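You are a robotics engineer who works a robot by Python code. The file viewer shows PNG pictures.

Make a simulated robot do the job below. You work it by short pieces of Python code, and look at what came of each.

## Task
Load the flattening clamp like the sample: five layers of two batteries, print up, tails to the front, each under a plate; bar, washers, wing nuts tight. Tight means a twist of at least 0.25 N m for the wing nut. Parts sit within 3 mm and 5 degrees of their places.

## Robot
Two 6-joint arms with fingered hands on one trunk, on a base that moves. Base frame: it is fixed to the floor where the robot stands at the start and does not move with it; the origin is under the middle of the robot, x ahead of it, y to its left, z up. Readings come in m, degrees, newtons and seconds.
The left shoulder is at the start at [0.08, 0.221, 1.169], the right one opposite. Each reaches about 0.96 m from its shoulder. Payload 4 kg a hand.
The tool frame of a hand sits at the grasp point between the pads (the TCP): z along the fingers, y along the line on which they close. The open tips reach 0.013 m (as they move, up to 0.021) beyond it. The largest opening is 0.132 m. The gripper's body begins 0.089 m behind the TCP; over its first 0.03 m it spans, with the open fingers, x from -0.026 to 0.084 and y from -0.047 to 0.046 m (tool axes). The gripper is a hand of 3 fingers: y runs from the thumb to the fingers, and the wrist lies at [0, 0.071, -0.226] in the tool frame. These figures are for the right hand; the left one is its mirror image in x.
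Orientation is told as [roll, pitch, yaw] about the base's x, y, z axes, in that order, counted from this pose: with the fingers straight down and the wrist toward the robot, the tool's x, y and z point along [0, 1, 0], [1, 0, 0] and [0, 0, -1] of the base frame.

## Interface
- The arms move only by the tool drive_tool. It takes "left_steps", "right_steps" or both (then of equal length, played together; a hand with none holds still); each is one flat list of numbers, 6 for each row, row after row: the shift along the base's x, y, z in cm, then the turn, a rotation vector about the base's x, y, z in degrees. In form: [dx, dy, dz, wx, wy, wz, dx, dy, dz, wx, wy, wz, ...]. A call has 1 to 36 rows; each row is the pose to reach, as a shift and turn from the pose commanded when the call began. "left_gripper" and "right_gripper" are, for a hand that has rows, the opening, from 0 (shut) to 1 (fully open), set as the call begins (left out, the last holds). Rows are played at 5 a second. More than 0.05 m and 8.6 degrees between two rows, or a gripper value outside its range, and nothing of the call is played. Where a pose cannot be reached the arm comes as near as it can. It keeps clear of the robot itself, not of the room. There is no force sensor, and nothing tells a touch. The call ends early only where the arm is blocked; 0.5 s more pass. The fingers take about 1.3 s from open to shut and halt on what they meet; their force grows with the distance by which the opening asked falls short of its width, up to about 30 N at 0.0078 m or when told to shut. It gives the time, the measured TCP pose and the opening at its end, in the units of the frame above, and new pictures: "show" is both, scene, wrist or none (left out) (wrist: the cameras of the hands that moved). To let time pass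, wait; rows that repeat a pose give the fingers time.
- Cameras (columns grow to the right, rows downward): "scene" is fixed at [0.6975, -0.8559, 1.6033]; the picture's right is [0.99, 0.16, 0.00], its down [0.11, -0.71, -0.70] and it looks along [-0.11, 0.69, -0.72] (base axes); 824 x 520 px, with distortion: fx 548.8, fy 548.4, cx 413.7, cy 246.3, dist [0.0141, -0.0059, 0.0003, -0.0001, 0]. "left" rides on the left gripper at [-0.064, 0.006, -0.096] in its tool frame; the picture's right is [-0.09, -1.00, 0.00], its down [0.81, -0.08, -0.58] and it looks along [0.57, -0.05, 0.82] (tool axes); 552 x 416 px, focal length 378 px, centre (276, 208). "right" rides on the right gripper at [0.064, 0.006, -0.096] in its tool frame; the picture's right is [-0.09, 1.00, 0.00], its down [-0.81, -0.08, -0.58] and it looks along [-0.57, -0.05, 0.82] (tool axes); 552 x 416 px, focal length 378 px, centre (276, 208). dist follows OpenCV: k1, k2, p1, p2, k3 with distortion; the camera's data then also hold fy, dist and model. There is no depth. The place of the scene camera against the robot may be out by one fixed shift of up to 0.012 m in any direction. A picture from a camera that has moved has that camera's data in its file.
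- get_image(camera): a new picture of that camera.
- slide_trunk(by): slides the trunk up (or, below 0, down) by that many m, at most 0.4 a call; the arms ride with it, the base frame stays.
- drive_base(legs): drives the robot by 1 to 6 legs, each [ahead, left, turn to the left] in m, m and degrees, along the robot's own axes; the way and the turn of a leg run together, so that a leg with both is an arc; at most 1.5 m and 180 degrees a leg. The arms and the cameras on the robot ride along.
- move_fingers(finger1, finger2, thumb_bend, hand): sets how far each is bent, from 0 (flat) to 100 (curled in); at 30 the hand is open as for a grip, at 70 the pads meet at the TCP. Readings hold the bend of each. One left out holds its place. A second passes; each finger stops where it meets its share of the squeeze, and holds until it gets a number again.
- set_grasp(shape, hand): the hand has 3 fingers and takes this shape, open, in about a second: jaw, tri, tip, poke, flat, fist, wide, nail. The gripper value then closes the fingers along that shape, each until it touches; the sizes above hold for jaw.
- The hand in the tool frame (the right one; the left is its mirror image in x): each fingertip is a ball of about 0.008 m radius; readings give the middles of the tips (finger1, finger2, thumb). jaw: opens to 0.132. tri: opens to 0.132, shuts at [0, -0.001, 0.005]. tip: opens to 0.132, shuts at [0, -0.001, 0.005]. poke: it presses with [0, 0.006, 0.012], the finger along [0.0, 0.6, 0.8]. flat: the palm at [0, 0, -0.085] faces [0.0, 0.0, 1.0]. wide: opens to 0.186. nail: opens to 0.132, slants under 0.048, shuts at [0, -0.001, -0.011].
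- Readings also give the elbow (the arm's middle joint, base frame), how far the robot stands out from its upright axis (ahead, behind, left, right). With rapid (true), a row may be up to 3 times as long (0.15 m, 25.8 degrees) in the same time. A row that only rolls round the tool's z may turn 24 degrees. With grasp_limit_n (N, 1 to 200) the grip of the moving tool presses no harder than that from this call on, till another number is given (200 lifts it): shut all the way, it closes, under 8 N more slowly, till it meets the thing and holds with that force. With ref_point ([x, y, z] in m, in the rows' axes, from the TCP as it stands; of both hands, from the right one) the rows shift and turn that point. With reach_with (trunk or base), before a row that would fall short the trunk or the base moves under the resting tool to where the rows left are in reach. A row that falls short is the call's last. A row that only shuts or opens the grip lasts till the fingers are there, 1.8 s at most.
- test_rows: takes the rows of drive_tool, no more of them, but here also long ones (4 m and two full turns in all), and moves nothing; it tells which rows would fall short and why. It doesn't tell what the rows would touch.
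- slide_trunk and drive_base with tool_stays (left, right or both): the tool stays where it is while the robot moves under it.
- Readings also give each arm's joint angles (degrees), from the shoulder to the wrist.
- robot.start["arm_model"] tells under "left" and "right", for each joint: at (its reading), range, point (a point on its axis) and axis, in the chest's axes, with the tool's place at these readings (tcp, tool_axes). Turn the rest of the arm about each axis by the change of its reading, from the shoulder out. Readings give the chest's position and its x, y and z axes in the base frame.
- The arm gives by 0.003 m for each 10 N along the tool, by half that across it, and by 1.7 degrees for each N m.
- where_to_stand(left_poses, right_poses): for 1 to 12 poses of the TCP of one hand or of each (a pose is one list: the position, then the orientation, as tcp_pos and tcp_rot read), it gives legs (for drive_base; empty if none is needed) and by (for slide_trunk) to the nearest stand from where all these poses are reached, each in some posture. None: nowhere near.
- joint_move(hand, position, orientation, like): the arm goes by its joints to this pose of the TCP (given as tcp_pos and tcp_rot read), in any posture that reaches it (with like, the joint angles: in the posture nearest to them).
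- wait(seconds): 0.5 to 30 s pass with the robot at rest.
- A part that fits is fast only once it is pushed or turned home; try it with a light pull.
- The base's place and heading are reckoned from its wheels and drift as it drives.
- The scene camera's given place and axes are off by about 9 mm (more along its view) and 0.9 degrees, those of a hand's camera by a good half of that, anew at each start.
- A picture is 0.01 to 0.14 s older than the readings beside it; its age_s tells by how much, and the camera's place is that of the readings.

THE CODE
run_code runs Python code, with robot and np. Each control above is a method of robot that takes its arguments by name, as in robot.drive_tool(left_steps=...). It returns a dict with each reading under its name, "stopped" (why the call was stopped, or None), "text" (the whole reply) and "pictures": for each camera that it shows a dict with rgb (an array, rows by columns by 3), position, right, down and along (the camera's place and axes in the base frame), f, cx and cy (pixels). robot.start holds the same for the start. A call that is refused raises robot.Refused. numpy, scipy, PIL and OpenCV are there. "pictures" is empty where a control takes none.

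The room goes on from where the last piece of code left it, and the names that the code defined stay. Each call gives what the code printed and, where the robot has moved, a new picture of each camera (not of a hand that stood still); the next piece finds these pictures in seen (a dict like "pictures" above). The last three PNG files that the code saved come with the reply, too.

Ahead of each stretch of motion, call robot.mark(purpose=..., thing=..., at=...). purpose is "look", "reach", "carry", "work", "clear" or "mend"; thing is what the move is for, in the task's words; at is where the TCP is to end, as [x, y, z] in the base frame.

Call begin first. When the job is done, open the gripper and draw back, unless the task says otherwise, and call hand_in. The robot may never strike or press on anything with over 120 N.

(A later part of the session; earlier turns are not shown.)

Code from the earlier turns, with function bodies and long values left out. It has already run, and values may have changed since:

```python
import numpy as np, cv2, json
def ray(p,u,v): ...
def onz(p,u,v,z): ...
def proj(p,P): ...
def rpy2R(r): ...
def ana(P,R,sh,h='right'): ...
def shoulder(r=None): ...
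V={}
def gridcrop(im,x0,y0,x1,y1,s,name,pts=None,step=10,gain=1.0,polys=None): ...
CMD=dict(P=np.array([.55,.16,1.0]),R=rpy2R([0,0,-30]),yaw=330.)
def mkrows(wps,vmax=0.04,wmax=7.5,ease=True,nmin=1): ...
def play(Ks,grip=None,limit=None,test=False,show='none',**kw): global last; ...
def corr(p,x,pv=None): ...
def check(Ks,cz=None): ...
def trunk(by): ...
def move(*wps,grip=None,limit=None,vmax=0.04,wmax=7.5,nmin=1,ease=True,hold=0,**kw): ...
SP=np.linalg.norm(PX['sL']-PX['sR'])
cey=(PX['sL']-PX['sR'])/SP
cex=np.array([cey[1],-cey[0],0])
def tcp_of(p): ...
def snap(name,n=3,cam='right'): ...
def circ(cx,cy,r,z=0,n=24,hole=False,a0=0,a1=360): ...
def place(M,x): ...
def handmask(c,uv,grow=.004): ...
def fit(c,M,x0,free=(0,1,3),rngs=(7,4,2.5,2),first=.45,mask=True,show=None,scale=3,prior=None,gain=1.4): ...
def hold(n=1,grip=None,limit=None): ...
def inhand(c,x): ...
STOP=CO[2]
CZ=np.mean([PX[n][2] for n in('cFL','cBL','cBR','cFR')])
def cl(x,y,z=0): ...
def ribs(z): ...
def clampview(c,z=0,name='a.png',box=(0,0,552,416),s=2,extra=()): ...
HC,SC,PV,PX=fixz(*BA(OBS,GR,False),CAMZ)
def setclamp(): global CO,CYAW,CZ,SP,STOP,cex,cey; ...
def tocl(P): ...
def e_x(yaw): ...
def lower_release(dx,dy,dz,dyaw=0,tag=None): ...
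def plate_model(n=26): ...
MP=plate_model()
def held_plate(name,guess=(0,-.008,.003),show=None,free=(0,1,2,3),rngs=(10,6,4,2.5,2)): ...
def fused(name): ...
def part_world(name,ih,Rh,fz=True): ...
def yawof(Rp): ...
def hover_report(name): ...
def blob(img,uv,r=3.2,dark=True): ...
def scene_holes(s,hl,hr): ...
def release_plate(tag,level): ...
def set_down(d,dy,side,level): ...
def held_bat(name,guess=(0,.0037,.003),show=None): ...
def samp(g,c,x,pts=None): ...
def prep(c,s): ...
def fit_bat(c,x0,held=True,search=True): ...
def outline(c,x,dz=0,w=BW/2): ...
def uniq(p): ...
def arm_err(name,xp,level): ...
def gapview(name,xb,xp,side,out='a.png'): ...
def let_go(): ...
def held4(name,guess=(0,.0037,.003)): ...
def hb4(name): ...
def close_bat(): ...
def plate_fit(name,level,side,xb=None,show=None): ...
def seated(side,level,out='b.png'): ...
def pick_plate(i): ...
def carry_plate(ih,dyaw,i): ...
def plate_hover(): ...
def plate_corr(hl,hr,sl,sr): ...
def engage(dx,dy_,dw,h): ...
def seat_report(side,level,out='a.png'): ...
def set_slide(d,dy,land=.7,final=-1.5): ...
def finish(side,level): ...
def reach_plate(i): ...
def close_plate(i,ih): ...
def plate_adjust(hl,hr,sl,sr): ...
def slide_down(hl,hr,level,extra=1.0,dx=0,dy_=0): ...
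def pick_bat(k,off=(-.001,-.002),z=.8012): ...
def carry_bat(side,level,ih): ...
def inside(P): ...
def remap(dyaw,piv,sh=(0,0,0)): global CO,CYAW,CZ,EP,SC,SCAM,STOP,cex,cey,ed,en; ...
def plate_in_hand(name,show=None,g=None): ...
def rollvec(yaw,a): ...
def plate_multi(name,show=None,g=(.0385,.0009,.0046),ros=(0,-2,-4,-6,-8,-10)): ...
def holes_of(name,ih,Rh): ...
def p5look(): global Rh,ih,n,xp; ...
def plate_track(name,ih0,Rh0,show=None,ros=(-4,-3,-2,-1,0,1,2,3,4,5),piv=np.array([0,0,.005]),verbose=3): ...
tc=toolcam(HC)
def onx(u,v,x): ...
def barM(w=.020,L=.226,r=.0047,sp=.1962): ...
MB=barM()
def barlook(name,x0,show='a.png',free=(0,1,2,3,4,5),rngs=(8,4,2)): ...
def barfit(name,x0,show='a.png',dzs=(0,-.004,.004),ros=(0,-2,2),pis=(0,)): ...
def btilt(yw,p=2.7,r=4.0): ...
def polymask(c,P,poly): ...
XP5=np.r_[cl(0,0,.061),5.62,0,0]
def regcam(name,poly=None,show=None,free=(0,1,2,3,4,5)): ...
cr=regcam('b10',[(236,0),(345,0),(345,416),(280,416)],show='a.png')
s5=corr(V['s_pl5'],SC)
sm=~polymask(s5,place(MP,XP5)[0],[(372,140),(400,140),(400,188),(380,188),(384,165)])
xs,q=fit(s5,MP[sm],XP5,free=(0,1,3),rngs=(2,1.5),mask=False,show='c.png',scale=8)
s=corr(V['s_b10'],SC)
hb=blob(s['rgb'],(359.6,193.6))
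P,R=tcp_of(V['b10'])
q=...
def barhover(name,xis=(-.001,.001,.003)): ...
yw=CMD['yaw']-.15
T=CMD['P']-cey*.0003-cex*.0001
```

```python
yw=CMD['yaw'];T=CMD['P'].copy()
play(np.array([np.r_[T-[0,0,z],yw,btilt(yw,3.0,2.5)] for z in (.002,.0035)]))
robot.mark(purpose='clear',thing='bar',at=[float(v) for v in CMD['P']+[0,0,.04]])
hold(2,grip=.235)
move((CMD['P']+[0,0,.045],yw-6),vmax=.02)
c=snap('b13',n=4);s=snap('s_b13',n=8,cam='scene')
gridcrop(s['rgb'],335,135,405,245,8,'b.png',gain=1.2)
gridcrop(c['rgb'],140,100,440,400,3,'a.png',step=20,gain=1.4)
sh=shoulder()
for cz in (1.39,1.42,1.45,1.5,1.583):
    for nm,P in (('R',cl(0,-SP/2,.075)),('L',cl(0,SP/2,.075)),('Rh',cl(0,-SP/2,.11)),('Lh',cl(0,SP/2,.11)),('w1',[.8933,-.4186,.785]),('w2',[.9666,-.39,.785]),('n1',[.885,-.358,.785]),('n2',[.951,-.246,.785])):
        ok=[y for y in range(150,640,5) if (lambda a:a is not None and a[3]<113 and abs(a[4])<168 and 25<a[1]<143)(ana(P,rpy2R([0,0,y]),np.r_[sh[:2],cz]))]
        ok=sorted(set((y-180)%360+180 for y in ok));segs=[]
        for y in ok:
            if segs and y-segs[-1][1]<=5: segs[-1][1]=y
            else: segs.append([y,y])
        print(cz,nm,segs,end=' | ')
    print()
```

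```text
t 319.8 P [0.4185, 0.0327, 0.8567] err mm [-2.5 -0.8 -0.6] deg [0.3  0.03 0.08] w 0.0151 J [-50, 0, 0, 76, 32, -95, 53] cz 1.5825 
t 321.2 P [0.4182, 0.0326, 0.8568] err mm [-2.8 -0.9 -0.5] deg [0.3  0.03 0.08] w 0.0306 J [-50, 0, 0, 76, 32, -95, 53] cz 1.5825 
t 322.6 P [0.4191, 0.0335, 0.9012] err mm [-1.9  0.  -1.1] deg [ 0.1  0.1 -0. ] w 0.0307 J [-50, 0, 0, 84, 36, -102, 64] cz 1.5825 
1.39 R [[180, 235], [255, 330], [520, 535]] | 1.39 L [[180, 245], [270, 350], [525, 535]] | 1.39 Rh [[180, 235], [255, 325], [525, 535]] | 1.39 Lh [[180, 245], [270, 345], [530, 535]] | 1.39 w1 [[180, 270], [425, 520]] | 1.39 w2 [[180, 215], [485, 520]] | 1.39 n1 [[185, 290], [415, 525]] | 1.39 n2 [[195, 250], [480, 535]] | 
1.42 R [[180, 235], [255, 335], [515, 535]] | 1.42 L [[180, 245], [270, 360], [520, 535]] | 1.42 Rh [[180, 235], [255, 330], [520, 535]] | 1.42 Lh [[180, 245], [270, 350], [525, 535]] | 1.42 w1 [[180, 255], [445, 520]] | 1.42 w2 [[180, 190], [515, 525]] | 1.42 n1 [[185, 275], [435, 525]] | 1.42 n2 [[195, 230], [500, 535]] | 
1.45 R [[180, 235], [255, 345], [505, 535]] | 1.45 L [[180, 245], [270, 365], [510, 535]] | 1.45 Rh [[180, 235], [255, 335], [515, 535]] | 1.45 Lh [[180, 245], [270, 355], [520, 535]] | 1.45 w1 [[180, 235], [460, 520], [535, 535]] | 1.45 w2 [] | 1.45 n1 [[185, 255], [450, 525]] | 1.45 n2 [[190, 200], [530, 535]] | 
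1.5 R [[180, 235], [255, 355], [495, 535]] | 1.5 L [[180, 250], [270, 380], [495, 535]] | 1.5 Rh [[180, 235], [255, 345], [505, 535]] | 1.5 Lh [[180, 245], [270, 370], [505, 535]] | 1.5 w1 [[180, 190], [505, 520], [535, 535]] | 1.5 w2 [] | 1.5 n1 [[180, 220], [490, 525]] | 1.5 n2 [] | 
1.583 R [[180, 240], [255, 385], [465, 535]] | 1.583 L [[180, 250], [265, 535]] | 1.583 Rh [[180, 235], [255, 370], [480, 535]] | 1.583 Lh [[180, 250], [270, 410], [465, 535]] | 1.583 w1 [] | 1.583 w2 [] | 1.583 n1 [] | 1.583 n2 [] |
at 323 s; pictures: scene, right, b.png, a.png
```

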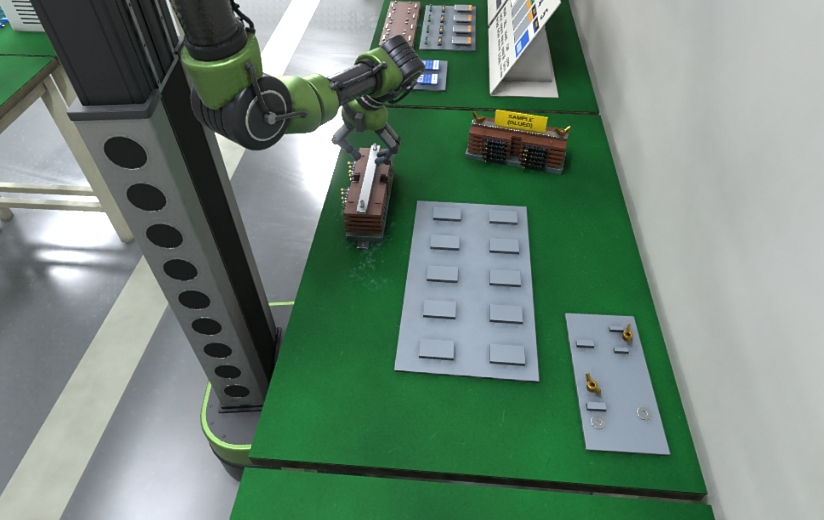

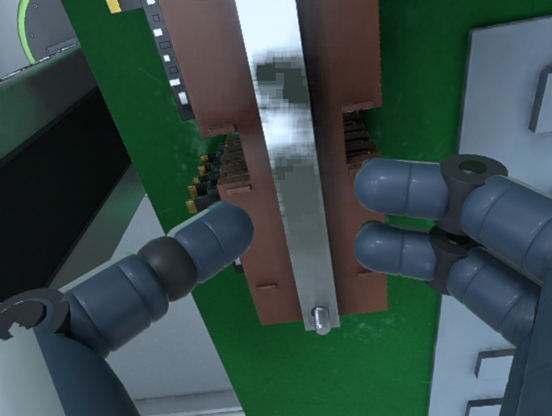

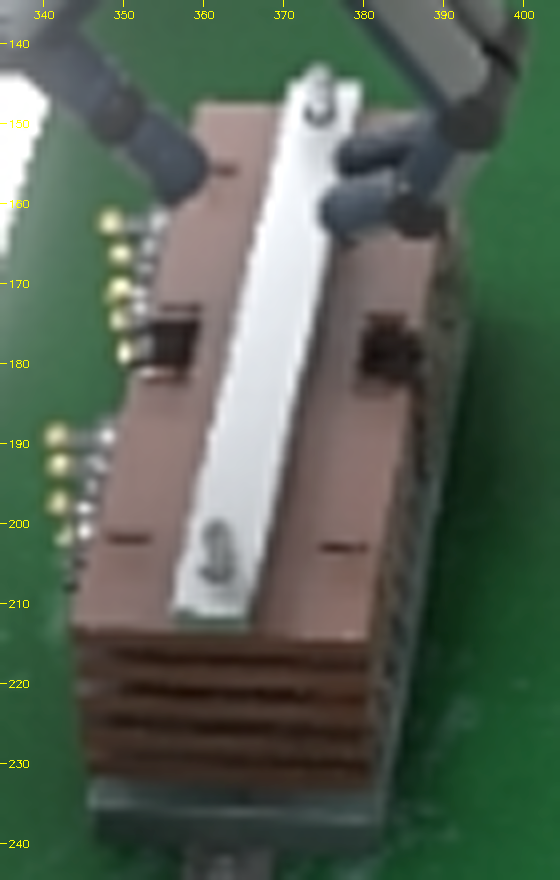

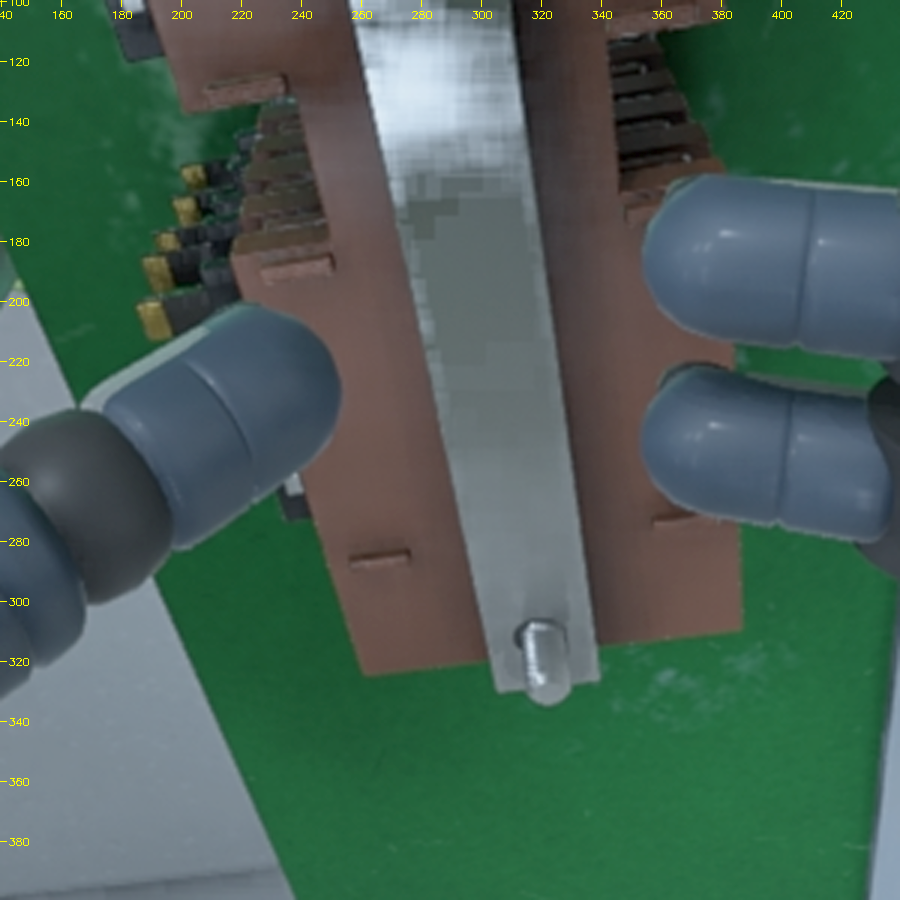

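```python
cr=regcam('b13',[(240,0),(305,0),(345,340),(300,340)])
xx,q=fit(cr,MB,np.r_[cl(0,0,.069),5.6,0,0],free=(0,1,2,3),rngs=(6,3,2));print('bar',tocl(xx).round(1),xx[3].round(2),q)
s=snap('s_hw2',n=12,cam='scene')
def washM(ro=.012,ri=.0042): return np.vstack([circ(0,0,ro,0,40),circ(0,0,ri,0,16,hole=True)])
W1=onz(s,597.6,422,.786);W2=onz(s,644,413,.786)
print(W1,W2,np.linalg.norm(onz(s,590.3,421,.786)-onz(s,604.7,423,.786)),np.linalg.norm(onz(s,595.8,415.3,.786)-onz(s,599.3,428.4,.786)))
c8=corr(V['b8'],HC);gridcrop(c8['rgb'],150,0,270,60,8,'a.png',gain=1.2)
for px in [(586.5,402),(604.5,402.5),(605.8,409.3),(586.8,408.5)]: print('block',onz(s,*px,.793).round(4))
```

```text
plate seen at [-0.3 -1.6 60. ] [ 5.52 -0.25  0.13] (96, 207, 0.13)
bar [-0.8 -0.1 68.7] 5.62 (83, 136, 0.21)
[ 0.8928 -0.4197  0.786 ] [ 0.966  -0.3912  0.786 ] 0.022061724956936597 0.021961509423930683
block [ 0.8754 -0.3917  0.793 ]
block [ 0.9036 -0.3875  0.793 ]
block [ 0.9049 -0.3993  0.793 ]
block [ 0.8754 -0.4031  0.793 ]
at 323 s; pictures: a.png
```

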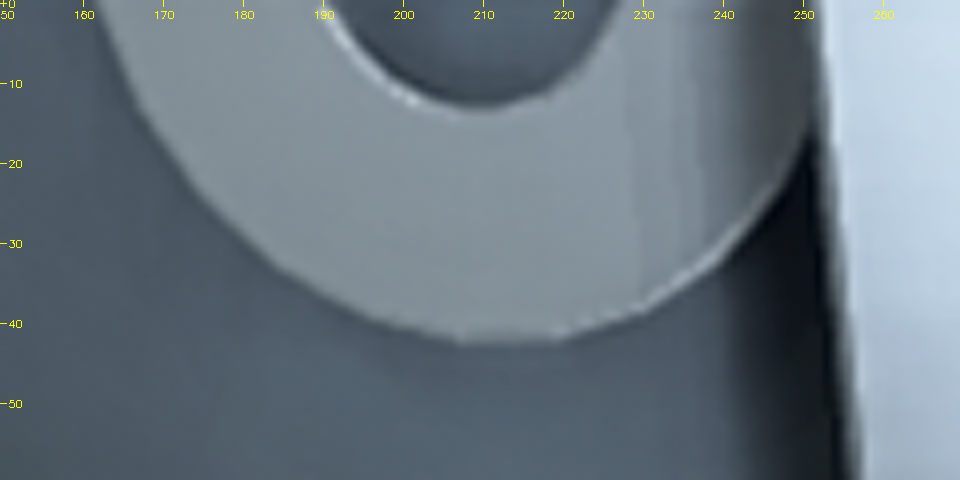

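```python
dz=.195;TZ=.7845
T=np.r_[W1[:2]+[0,.001],TZ+.030+dz]
Ks=mkrows([([.60,-.14,.96],300),(T,207)],vmax=.045,wmax=8)
print(len(Ks));assert check(Ks)
robot.mark(purpose='reach',thing='washer 1',at=[float(W1[0]),float(W1[1]),TZ])
play(Ks,grip=.25)
trunk(-dz)
MW=washM(.011,.0047)
def washfit(name,x0,free=(0,1,2),show='a.png',rngs=(14,6,2.5,2),cam=None,mask=True):
    c=cam or corr(V[name],HC);x,q=fit(c,MW,np.r_[x0[:3],0,x0[4:6] if len(x0)>3 else [0,0]],free=(0,1),rngs=rngs[:2],mask=mask)
    x,q=fit(c,MW,x,free=free,rngs=rngs[2:],show=show,scale=5,mask=mask);print('washer',x.round(4),q,'inhand',(inhand(name,x)*1e3).round(1));return x
snap('w1a',n=4);xw=washfit('w1a',W1)
```

```text
21
t 327.5 P [0.8919, -0.4173, 1.008] err mm [-0.9  1.4 -1.5] deg [0.13 0.18 0.3 ] w 0.0327 J [30, 24, 0, 69, 30, -65, 130] cz 1.582 
330.4 | [0.8915, -0.4187, 0.8139] | [-0.2, -0.1, -152.6] | 0.0327 | [30.2, 23.8, 0.0, 69.4, 29.7, -65.3, 129.8] | [0.1953, -0.099, 1.3883] | None
washer [ 0.8892 -0.4184  0.7863  0.      0.      0.    ] (56, 56, 0.22) inhand [ 0.8  0.7 28.4]
at 330 s; pictures: scene, right, left, a.png
```

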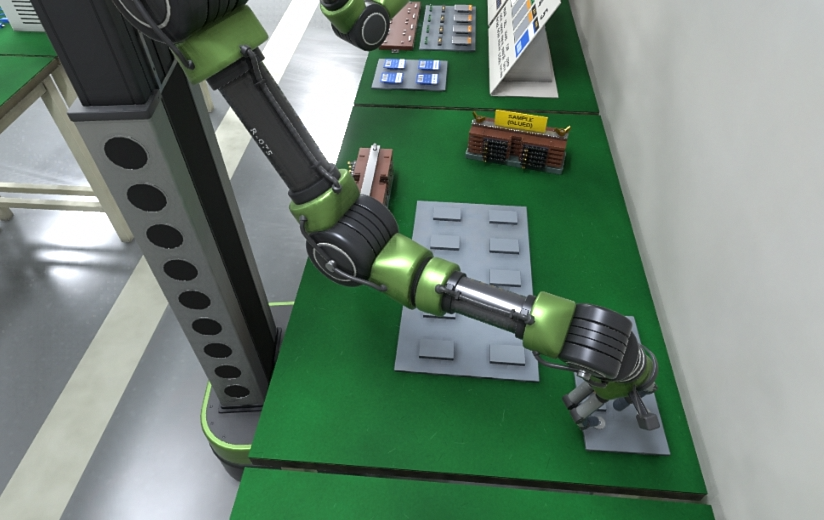

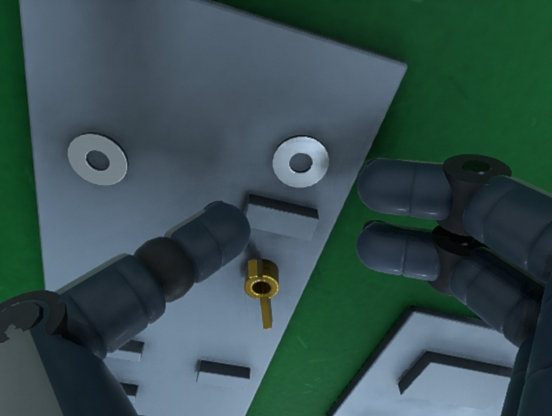

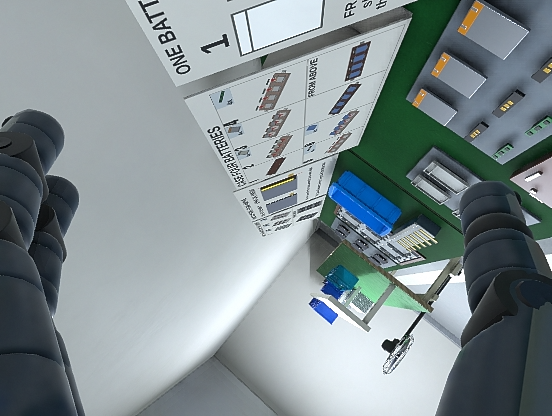

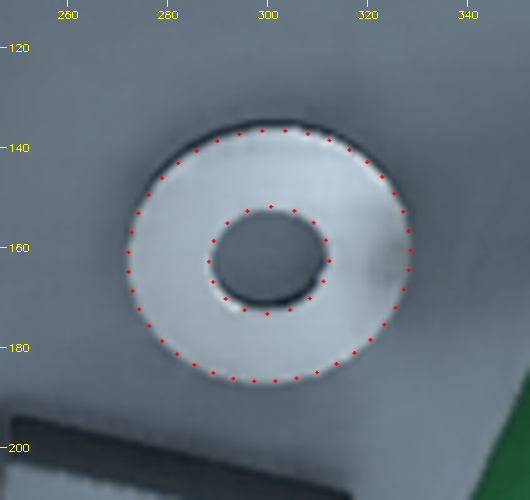

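```python
c=corr(V['w1a'],HC);P,R=tcp_of(V['w1a'])
def ih2(px,z): return ((R.T@(onz(c,*px,z)-P))*1e3).round(1)
gridcrop(c['rgb'],220,50,420,270,5,'a.png',gain=1.4)
for nm,px,z in [('tray corner',(406,66),.7847),('tray edge',(350,189.5),.7847),('tray edge2',(275,355),.7847),('blk a',(248.5,202.5),.7925),('blk b',(317.5,219),.7925),('blk c',(312,241),.7925),('blk a bottom',(248.5,193.5),.7847),('blk b bottom',(317,209.5),.7847)]:
    print(nm,ih2(px,z))
x2=washfit('w1a',W2,show=None,rngs=(16,8,3,2))
print(last['right_fingertips'])
```

```text
tray corner [33.5 38.5 30. ]
tray edge [-14.4  20.6  30.1]
tray edge2 [-125.2  -20.9   30.3]
blk a [-11.8 -21.   22.2]
blk b [-22.5   6.2  22.3]
blk c [-34.1   3.5  22.3]
blk a bottom [-12.5 -21.5  30. ]
blk b bottom [-23.3   6.7  30.1]
washer [ 0.9621 -0.3908  0.7879  0.      0.      0.    ] (49, 56, 0.1) inhand [  9.9 -76.7  26.7]
[[0.0123, 0.0247, -0.0113], [-0.0124, 0.0242, -0.011], [0.0005, -0.025, -0.0117]]
at 330 s; pictures: a.png
```

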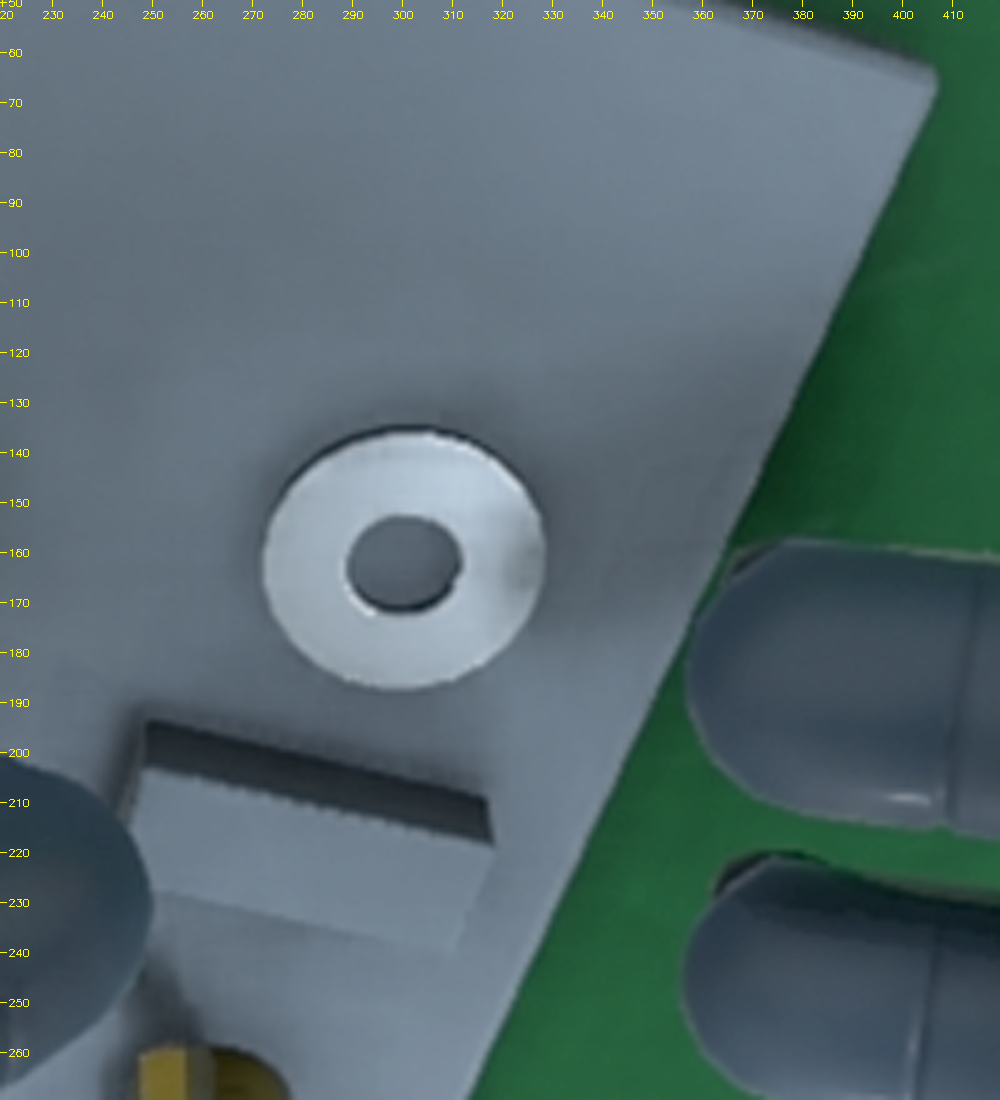

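```python
R_=rpy2R([0,0,CMD['yaw']]);T=CMD['P']+R_@np.array([.0008,.0007,0])
play(np.array([np.r_[T[:2],z,CMD['yaw'],0,0] for z in (.807,.797,.790,.7855,.7825)]),grip=.2)
print(last['right_fingertips'])
snap('w1b',n=3);xw=washfit('w1b',xw,show=None)
hold(1,grip=0,limit=5)
print(last['right_fingertips'],last['right_bend'])
snap('w1c',n=3);xw=washfit('w1c',xw,mask=False)
```

```text
t 332.1 P [0.8937, -0.4189, 0.7842] err mm [1.2 0.8 1.7] deg [ 0.09 -0.18  0.2 ] w 0.0259 J [30, 25, 0, 63, 31, -60, 126] cz 1.3889 
[[0.011, 0.0221, -0.0098], [-0.0121, 0.0208, -0.0097], [0.0002, -0.0213, -0.0127]]
washer [ 0.8908 -0.4199  0.7883  0.      0.      0.    ] (48, 56, 0.22) inhand [-0.1  1.6 -2.9]
t 333.5 P [0.8941, -0.4186, 0.7843] err mm [1.6 1.1 1.8] deg [ 0.09 -0.18  0.2 ] w 0.0083 J [30, 25, 0, 63, 31, -60, 126] cz 1.3888 
[[0.012, 0.0111, -0.011], [-0.012, 0.0097, -0.0105], [0.0003, -0.0147, -0.0123]] [73.0, 73.0, 53.0]
washer [ 0.8886 -0.4211  0.7881  0.      0.      0.    ] (16, 56, 0.96) inhand [ 0.   4.6 -2.5]
at 333 s; pictures: scene, right, a.png
```

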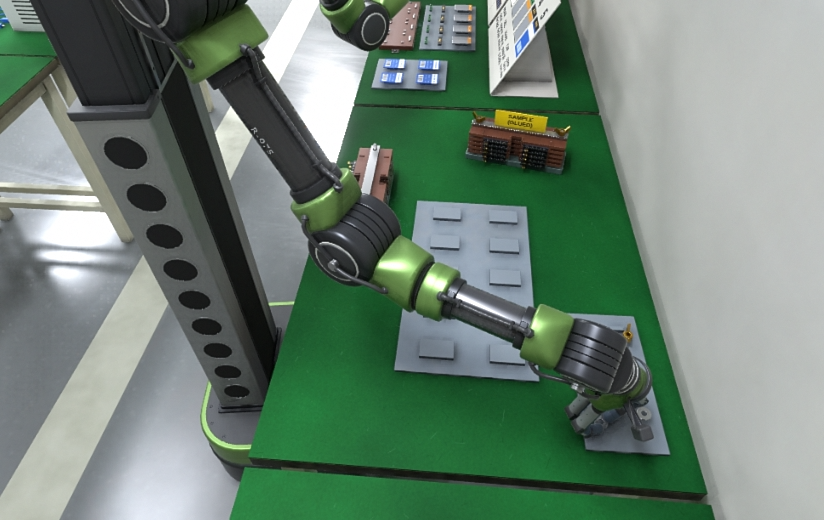

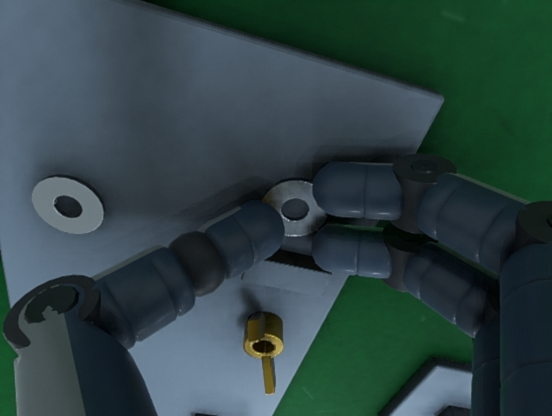

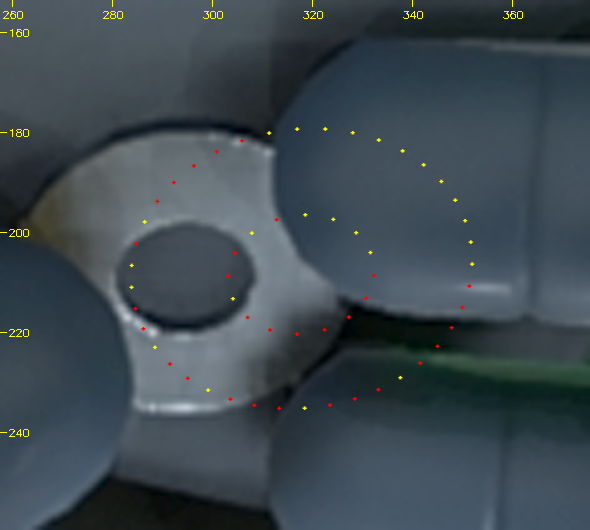

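```python
SL=cl(0,SP/2,STOP-CZ);SR=cl(0,-SP/2,STOP-CZ)
robot.mark(purpose='carry',thing='washer 1',at=[float(v) for v in cl(0,SP/2,.069)])
P0=CMD['P'].copy()
play(np.array([np.r_[P0+[0,0,z],CMD['yaw'],0,0] for z in (.005,.013,.021,.029)]))
print(last['right_fingertips'])
snap('w1d',n=3);P,R=tcp_of(V['w1d']);xw=washfit('w1d',P+R@[0,-.0027,-.0025],rngs=(6,4,2.5,2))
Ks=mkrows([([.80,-.30,.885],222),([.56,-.01,.925],262),(SL+[0,.002,.012],282)],vmax=.042,wmax=7.5)
print(len(Ks),check(Ks));t=play(Ks,test=True)
```

```text
t 334.9 P [0.8906, -0.4193, 0.8087] err mm [-1.9  0.4 -2.8] deg [-0.13  0.04  0.3 ] w 0.0083 J [30, 24, 0, 69, 30, -65, 130] cz 1.3878 
[[0.012, 0.0111, -0.011], [-0.0116, 0.0099, -0.0114], [0.0003, -0.0147, -0.0123]]
washer [ 0.8936 -0.4166  0.8134  0.      0.      0.    ] (11, 56, 0.31) inhand [ 0.6 -3.2 -2.3]
20 True
every row is in reach
right fingertips at the last pose, as now bent (base frame): [[0.421, 0.125, 0.898], [0.397, 0.121, 0.898], [0.404, 0.148, 0.899]]
at 335 s; pictures: scene, right, a.png
```

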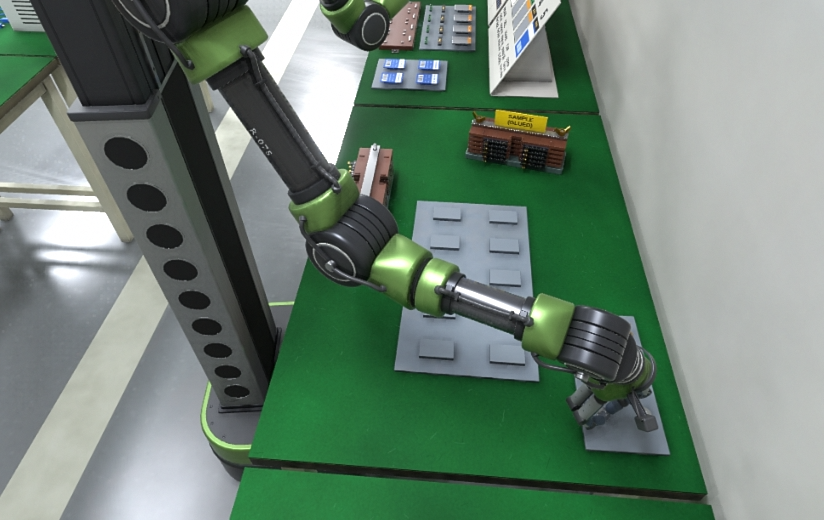

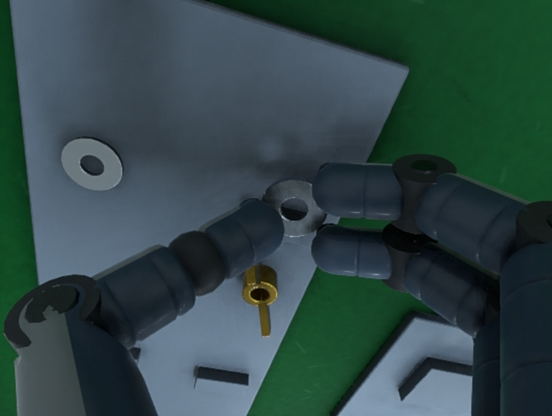

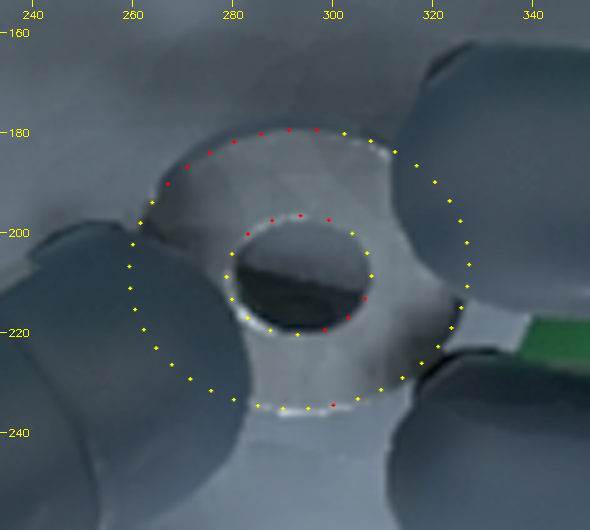

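```python
yw=282;R_=rpy2R([0,0,yw]);T=SL-R_@np.array([.0002,-.0029,0])+[0,.0005,.0085]
move(([.80,-.30,.885],222),([.56,-.01,.925],262),(T,yw),vmax=.042,wmax=7.5)
print(last['right_fingertips'])
c=snap('w1e',n=4);s=snap('s_w1e',n=6,cam='scene')
gridcrop(c['rgb'],220,120,380,280,6,'a.png',gain=1.5,pts=[proj(c,SL)[0],proj(c,cl(0,SP/2,.069))[0]])
```

```text
t 339.4 P [0.4086, 0.1277, 0.8836] err mm [ 0.1 -0.4 -1.2] deg [-0.06 -0.22  0.1 ] w 0.0078 J [-61, 0, 0, 112, 18, -77, 154] cz 1.3882 
[[0.012, 0.0111, -0.011], [-0.0115, 0.0097, -0.0102], [-0.0005, -0.0137, -0.0125]]
at 339 s; pictures: scene, right, a.png
```

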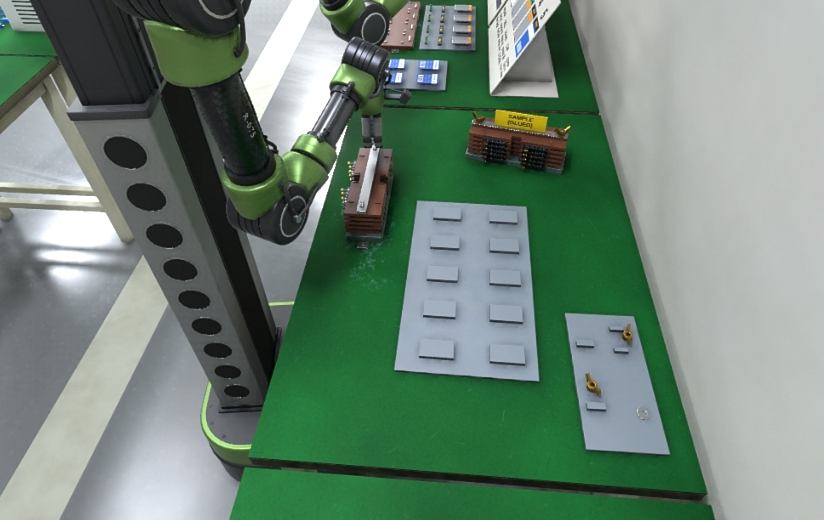

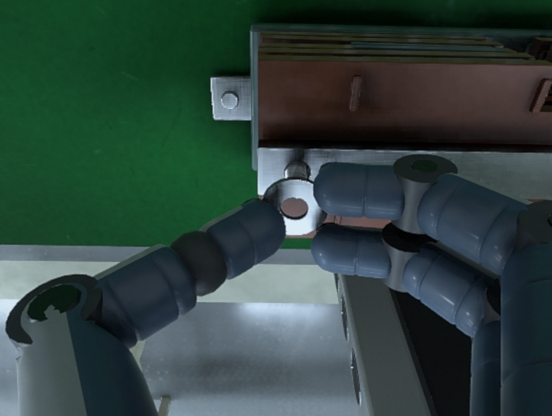

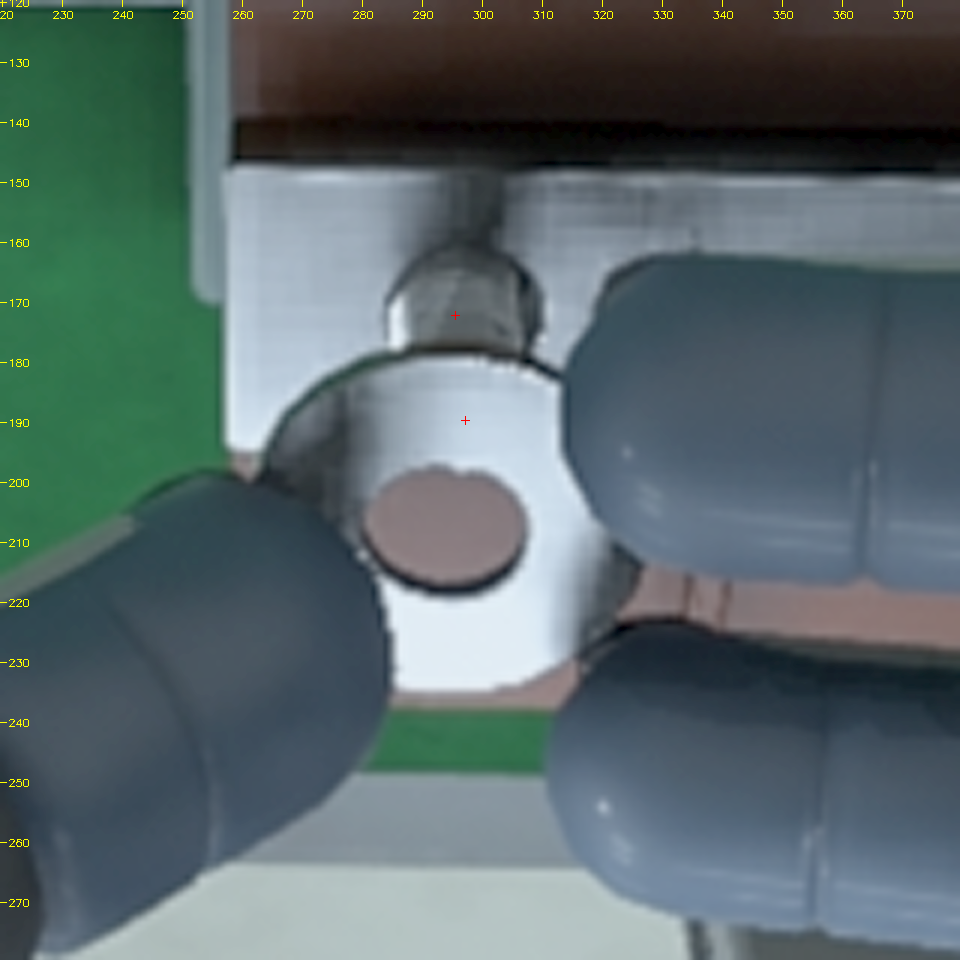

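```python
def ontool(u,v,z):
    o,d=ray(tc,u,v);return o+d*(z-o[2])/d[2]
print('stud top in hand',(inhand('w1e',SL)*1e3).round(1),'base',(inhand('w1e',cl(0,SP/2,.069))*1e3).round(1))
for z in (-.0015,-.0023,-.003): print('washer',(ontool(294,208.3,z)*1e3).round(1))
cr=regcam('w1e',[(0,135),(552,135),(552,416),(0,416)],show='a.png',free=(0,1,2,3))
```

```text
stud top in hand [ 0.6 -1.5  9.2] base [ 0.6 -1.5 21.8]
washer [ 0.2 -3.  -1.5]
washer [ 0.8 -3.  -2.3]
washer [ 1.3 -3.  -3. ]
plate seen at [-1.5 -0.6 56.1] [4.28 0.   0.  ] (34, 98, 0.4)
at 339 s; pictures: a.png
```

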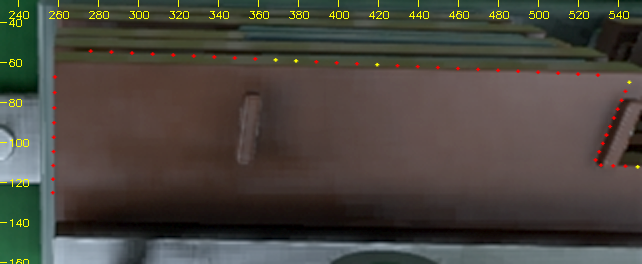

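```python
R_=rpy2R([0,0,CMD['yaw']]);T=CMD['P']+R_@np.array([-.0002,.0014,0])
play(np.array([np.r_[T-[0,0,z],CMD['yaw'],0,0] for z in (.003,.006,.0075)]))
c=snap('w1f',n=4)
gridcrop(c['rgb'],240,130,360,250,8,'a.png',gain=1.3,pts=[proj(c,SL)[0],proj(c,cl(0,SP/2,.069))[0]])
print((inhand('w1f',SL)*1e3).round(1))
```

```text
t 340.3 P [0.4093, 0.1286, 0.877] err mm [ 0.7  1.9 -0.3] deg [-0.08 -0.12  0.1 ] w 0.0078 J [-61, 0, 0, 112, 18, -76, 153] cz 1.3882 
[-0.5 -1.8  3.3]
at 340 s; pictures: scene, right, a.png
```

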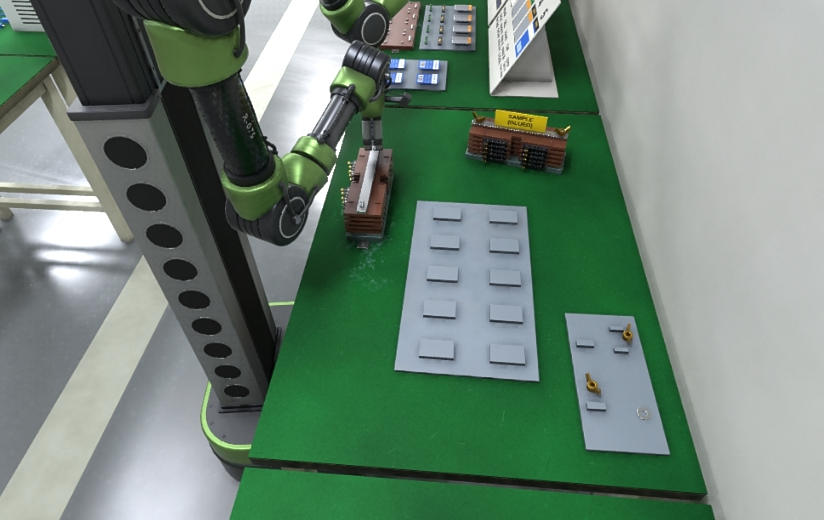

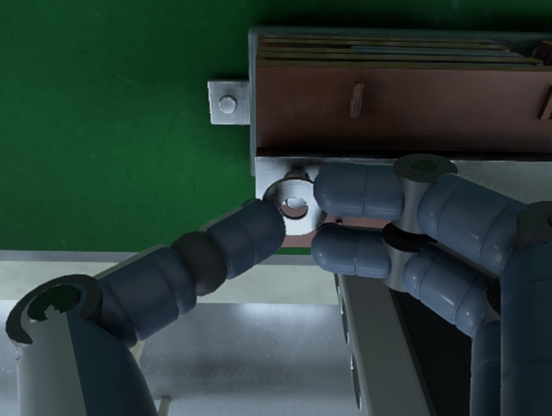

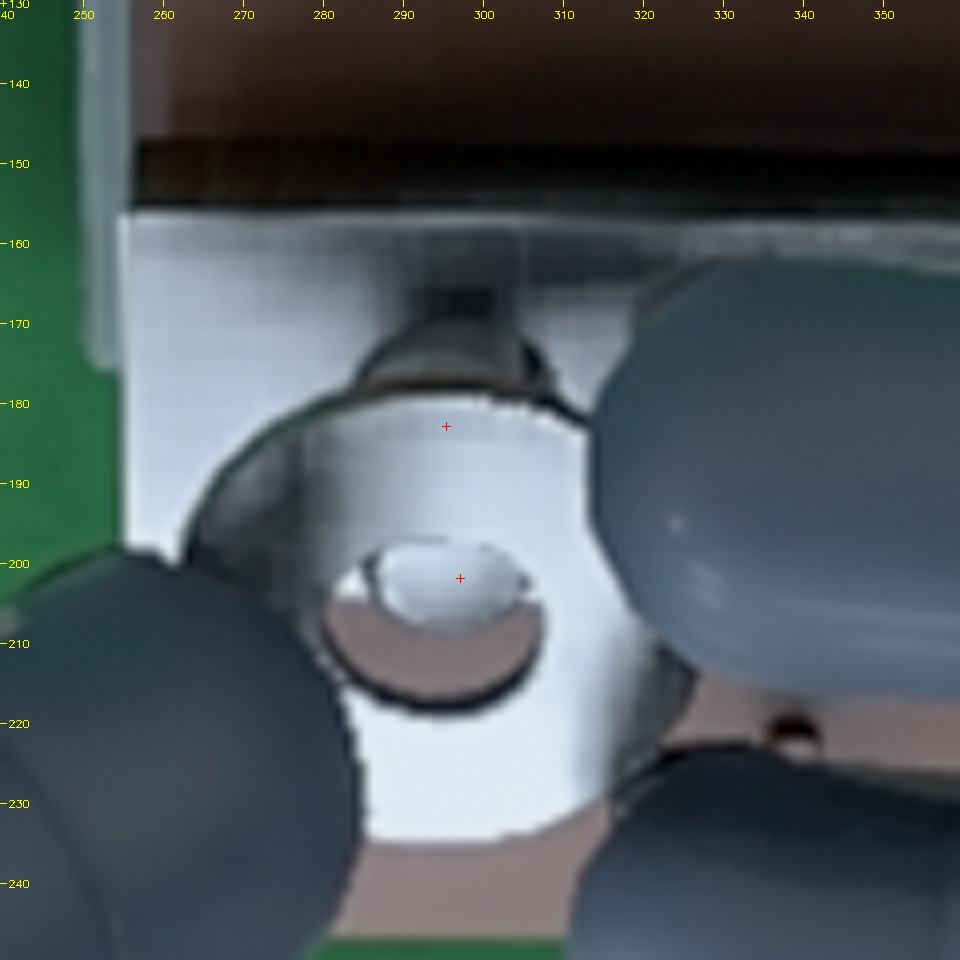

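```python
R_=rpy2R([0,0,CMD['yaw']]);T=CMD['P']+R_@np.array([-.0004,.0008,0])
play(np.array([np.r_[T-[0,0,z],CMD['yaw'],0,0] for z in (.001,.003,.0055,.009,.0125,.0145)]))
c=snap('w1g',n=4)
gridcrop(c['rgb'],240,150,360,270,7,'a.png',gain=1.3,pts=[proj(c,SL)[0],proj(c,cl(0,SP/2,.069))[0]])
print((inhand('w1g',SL)*1e3).round(1))
```

```text
t 341.9 P [0.4082, 0.1277, 0.8604] err mm [-0.2  1.8 -2.4] deg [ 0.04 -0.2   0.1 ] w 0.008 J [-61, -1, 0, 110, 18, -73, 152] cz 1.3883 
[  0.6  -2.5 -13.5]
at 342 s; pictures: scene, right, a.png
```

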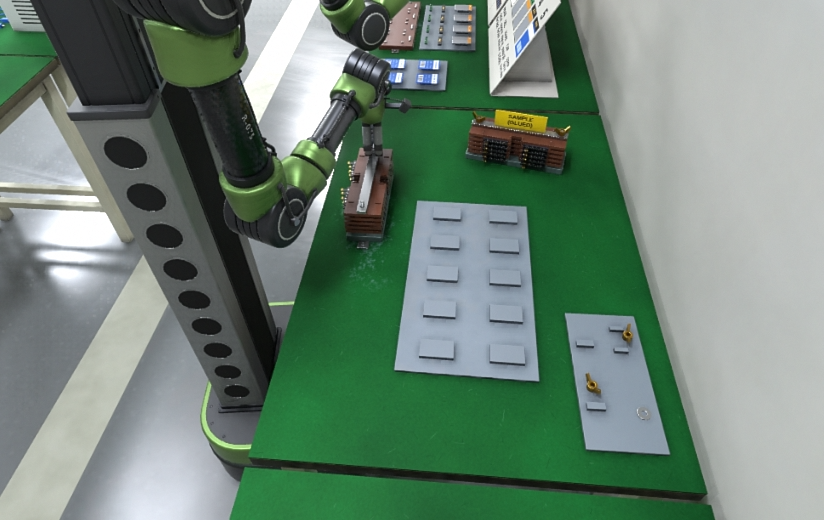

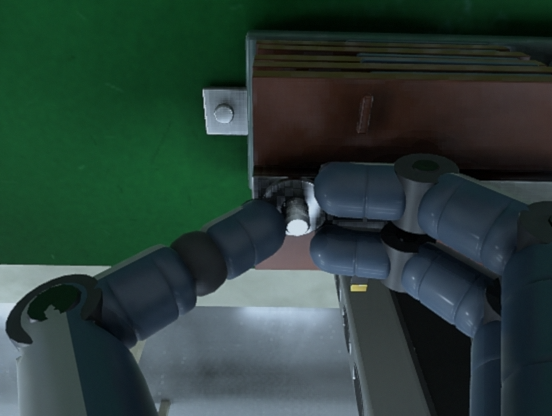

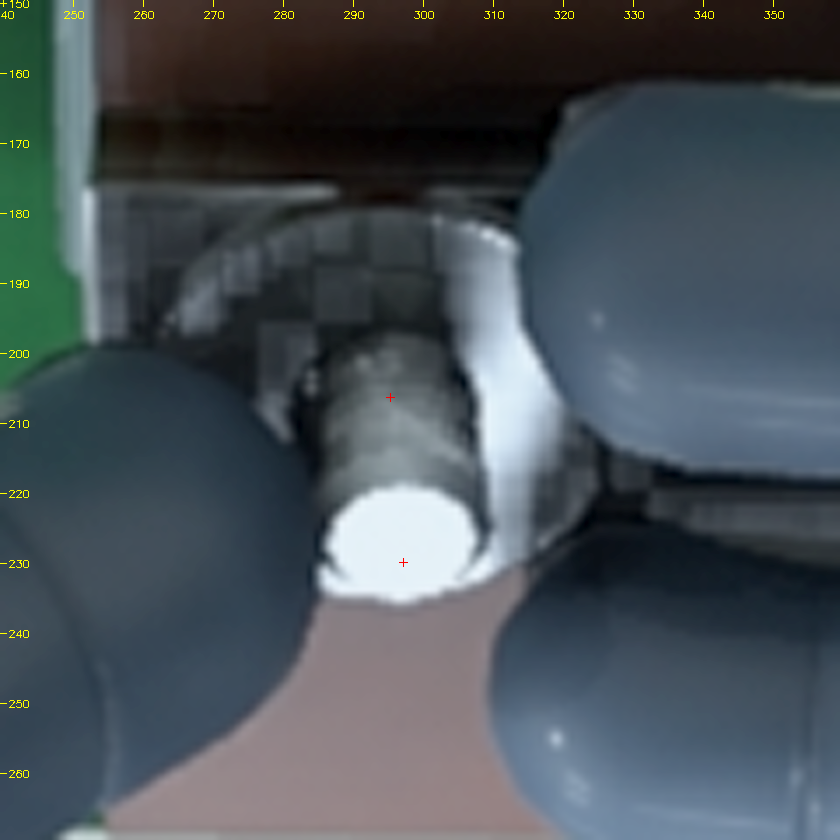

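```python
robot.mark(purpose='clear',thing='washer 1',at=[float(v) for v in CMD['P']+[0,0,.035]])
hold(1,grip=.2)
move((CMD['P']+[0,0,.035],CMD['yaw']),vmax=.02)
c=snap('w1h',n=4)
gridcrop(c['rgb'],220,90,380,230,6,'a.png',gain=1.3,pts=[proj(c,SL)[0],proj(c,cl(0,SP/2,.069))[0]])
s=corr(V['s_hw2'],SC)
gridcrop(s['rgb'],620,280,760,510,4,'b.png',gain=1.2)
cb=corr(V['b2'],HC)
for px in [(0,121),(80,268),(160,416)]: print('bench edge hand',onz(cb,*px,.7794).round(4))
for px in [(653,305),(672,375),(707,492)]: print('bench edge scene',onz(s,*px,.7794).round(4))
print('thumb MP',onx(37,312,.012)*1e3,onx(2,330,.012)*1e3)
```

```text
t 343.2 P [0.4067, 0.1269, 0.8617] err mm [-1.7  1.  -1.1] deg [-0.08 -0.12  0.2 ] w 0.0261 J [-61, -1, 0, 110, 18, -73, 152] cz 1.3882 
t 344.5 P [0.4082, 0.1277, 0.8961] err mm [-0.2  1.8 -1.7] deg [ 0.02 -0.1   0.1 ] w 0.026 J [-61, 0, 0, 114, 18, -79, 154] cz 1.3882 
bench edge hand [ 1.0263 -0.3305  0.7794]
bench edge hand [ 1.0159 -0.2606  0.7794]
bench edge hand [ 0.9968 -0.1292  0.7794]
bench edge scene [ 1.0085 -0.1576  0.7794]
bench edge scene [ 1.022  -0.3074  0.7794]
bench edge scene [ 1.0437 -0.4987  0.7794]
thumb MP [ 12.     -58.6638 -49.6281] [ 12.     -63.7732 -53.8302]
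at 344 s; pictures: scene, right, a.png, b.png
```

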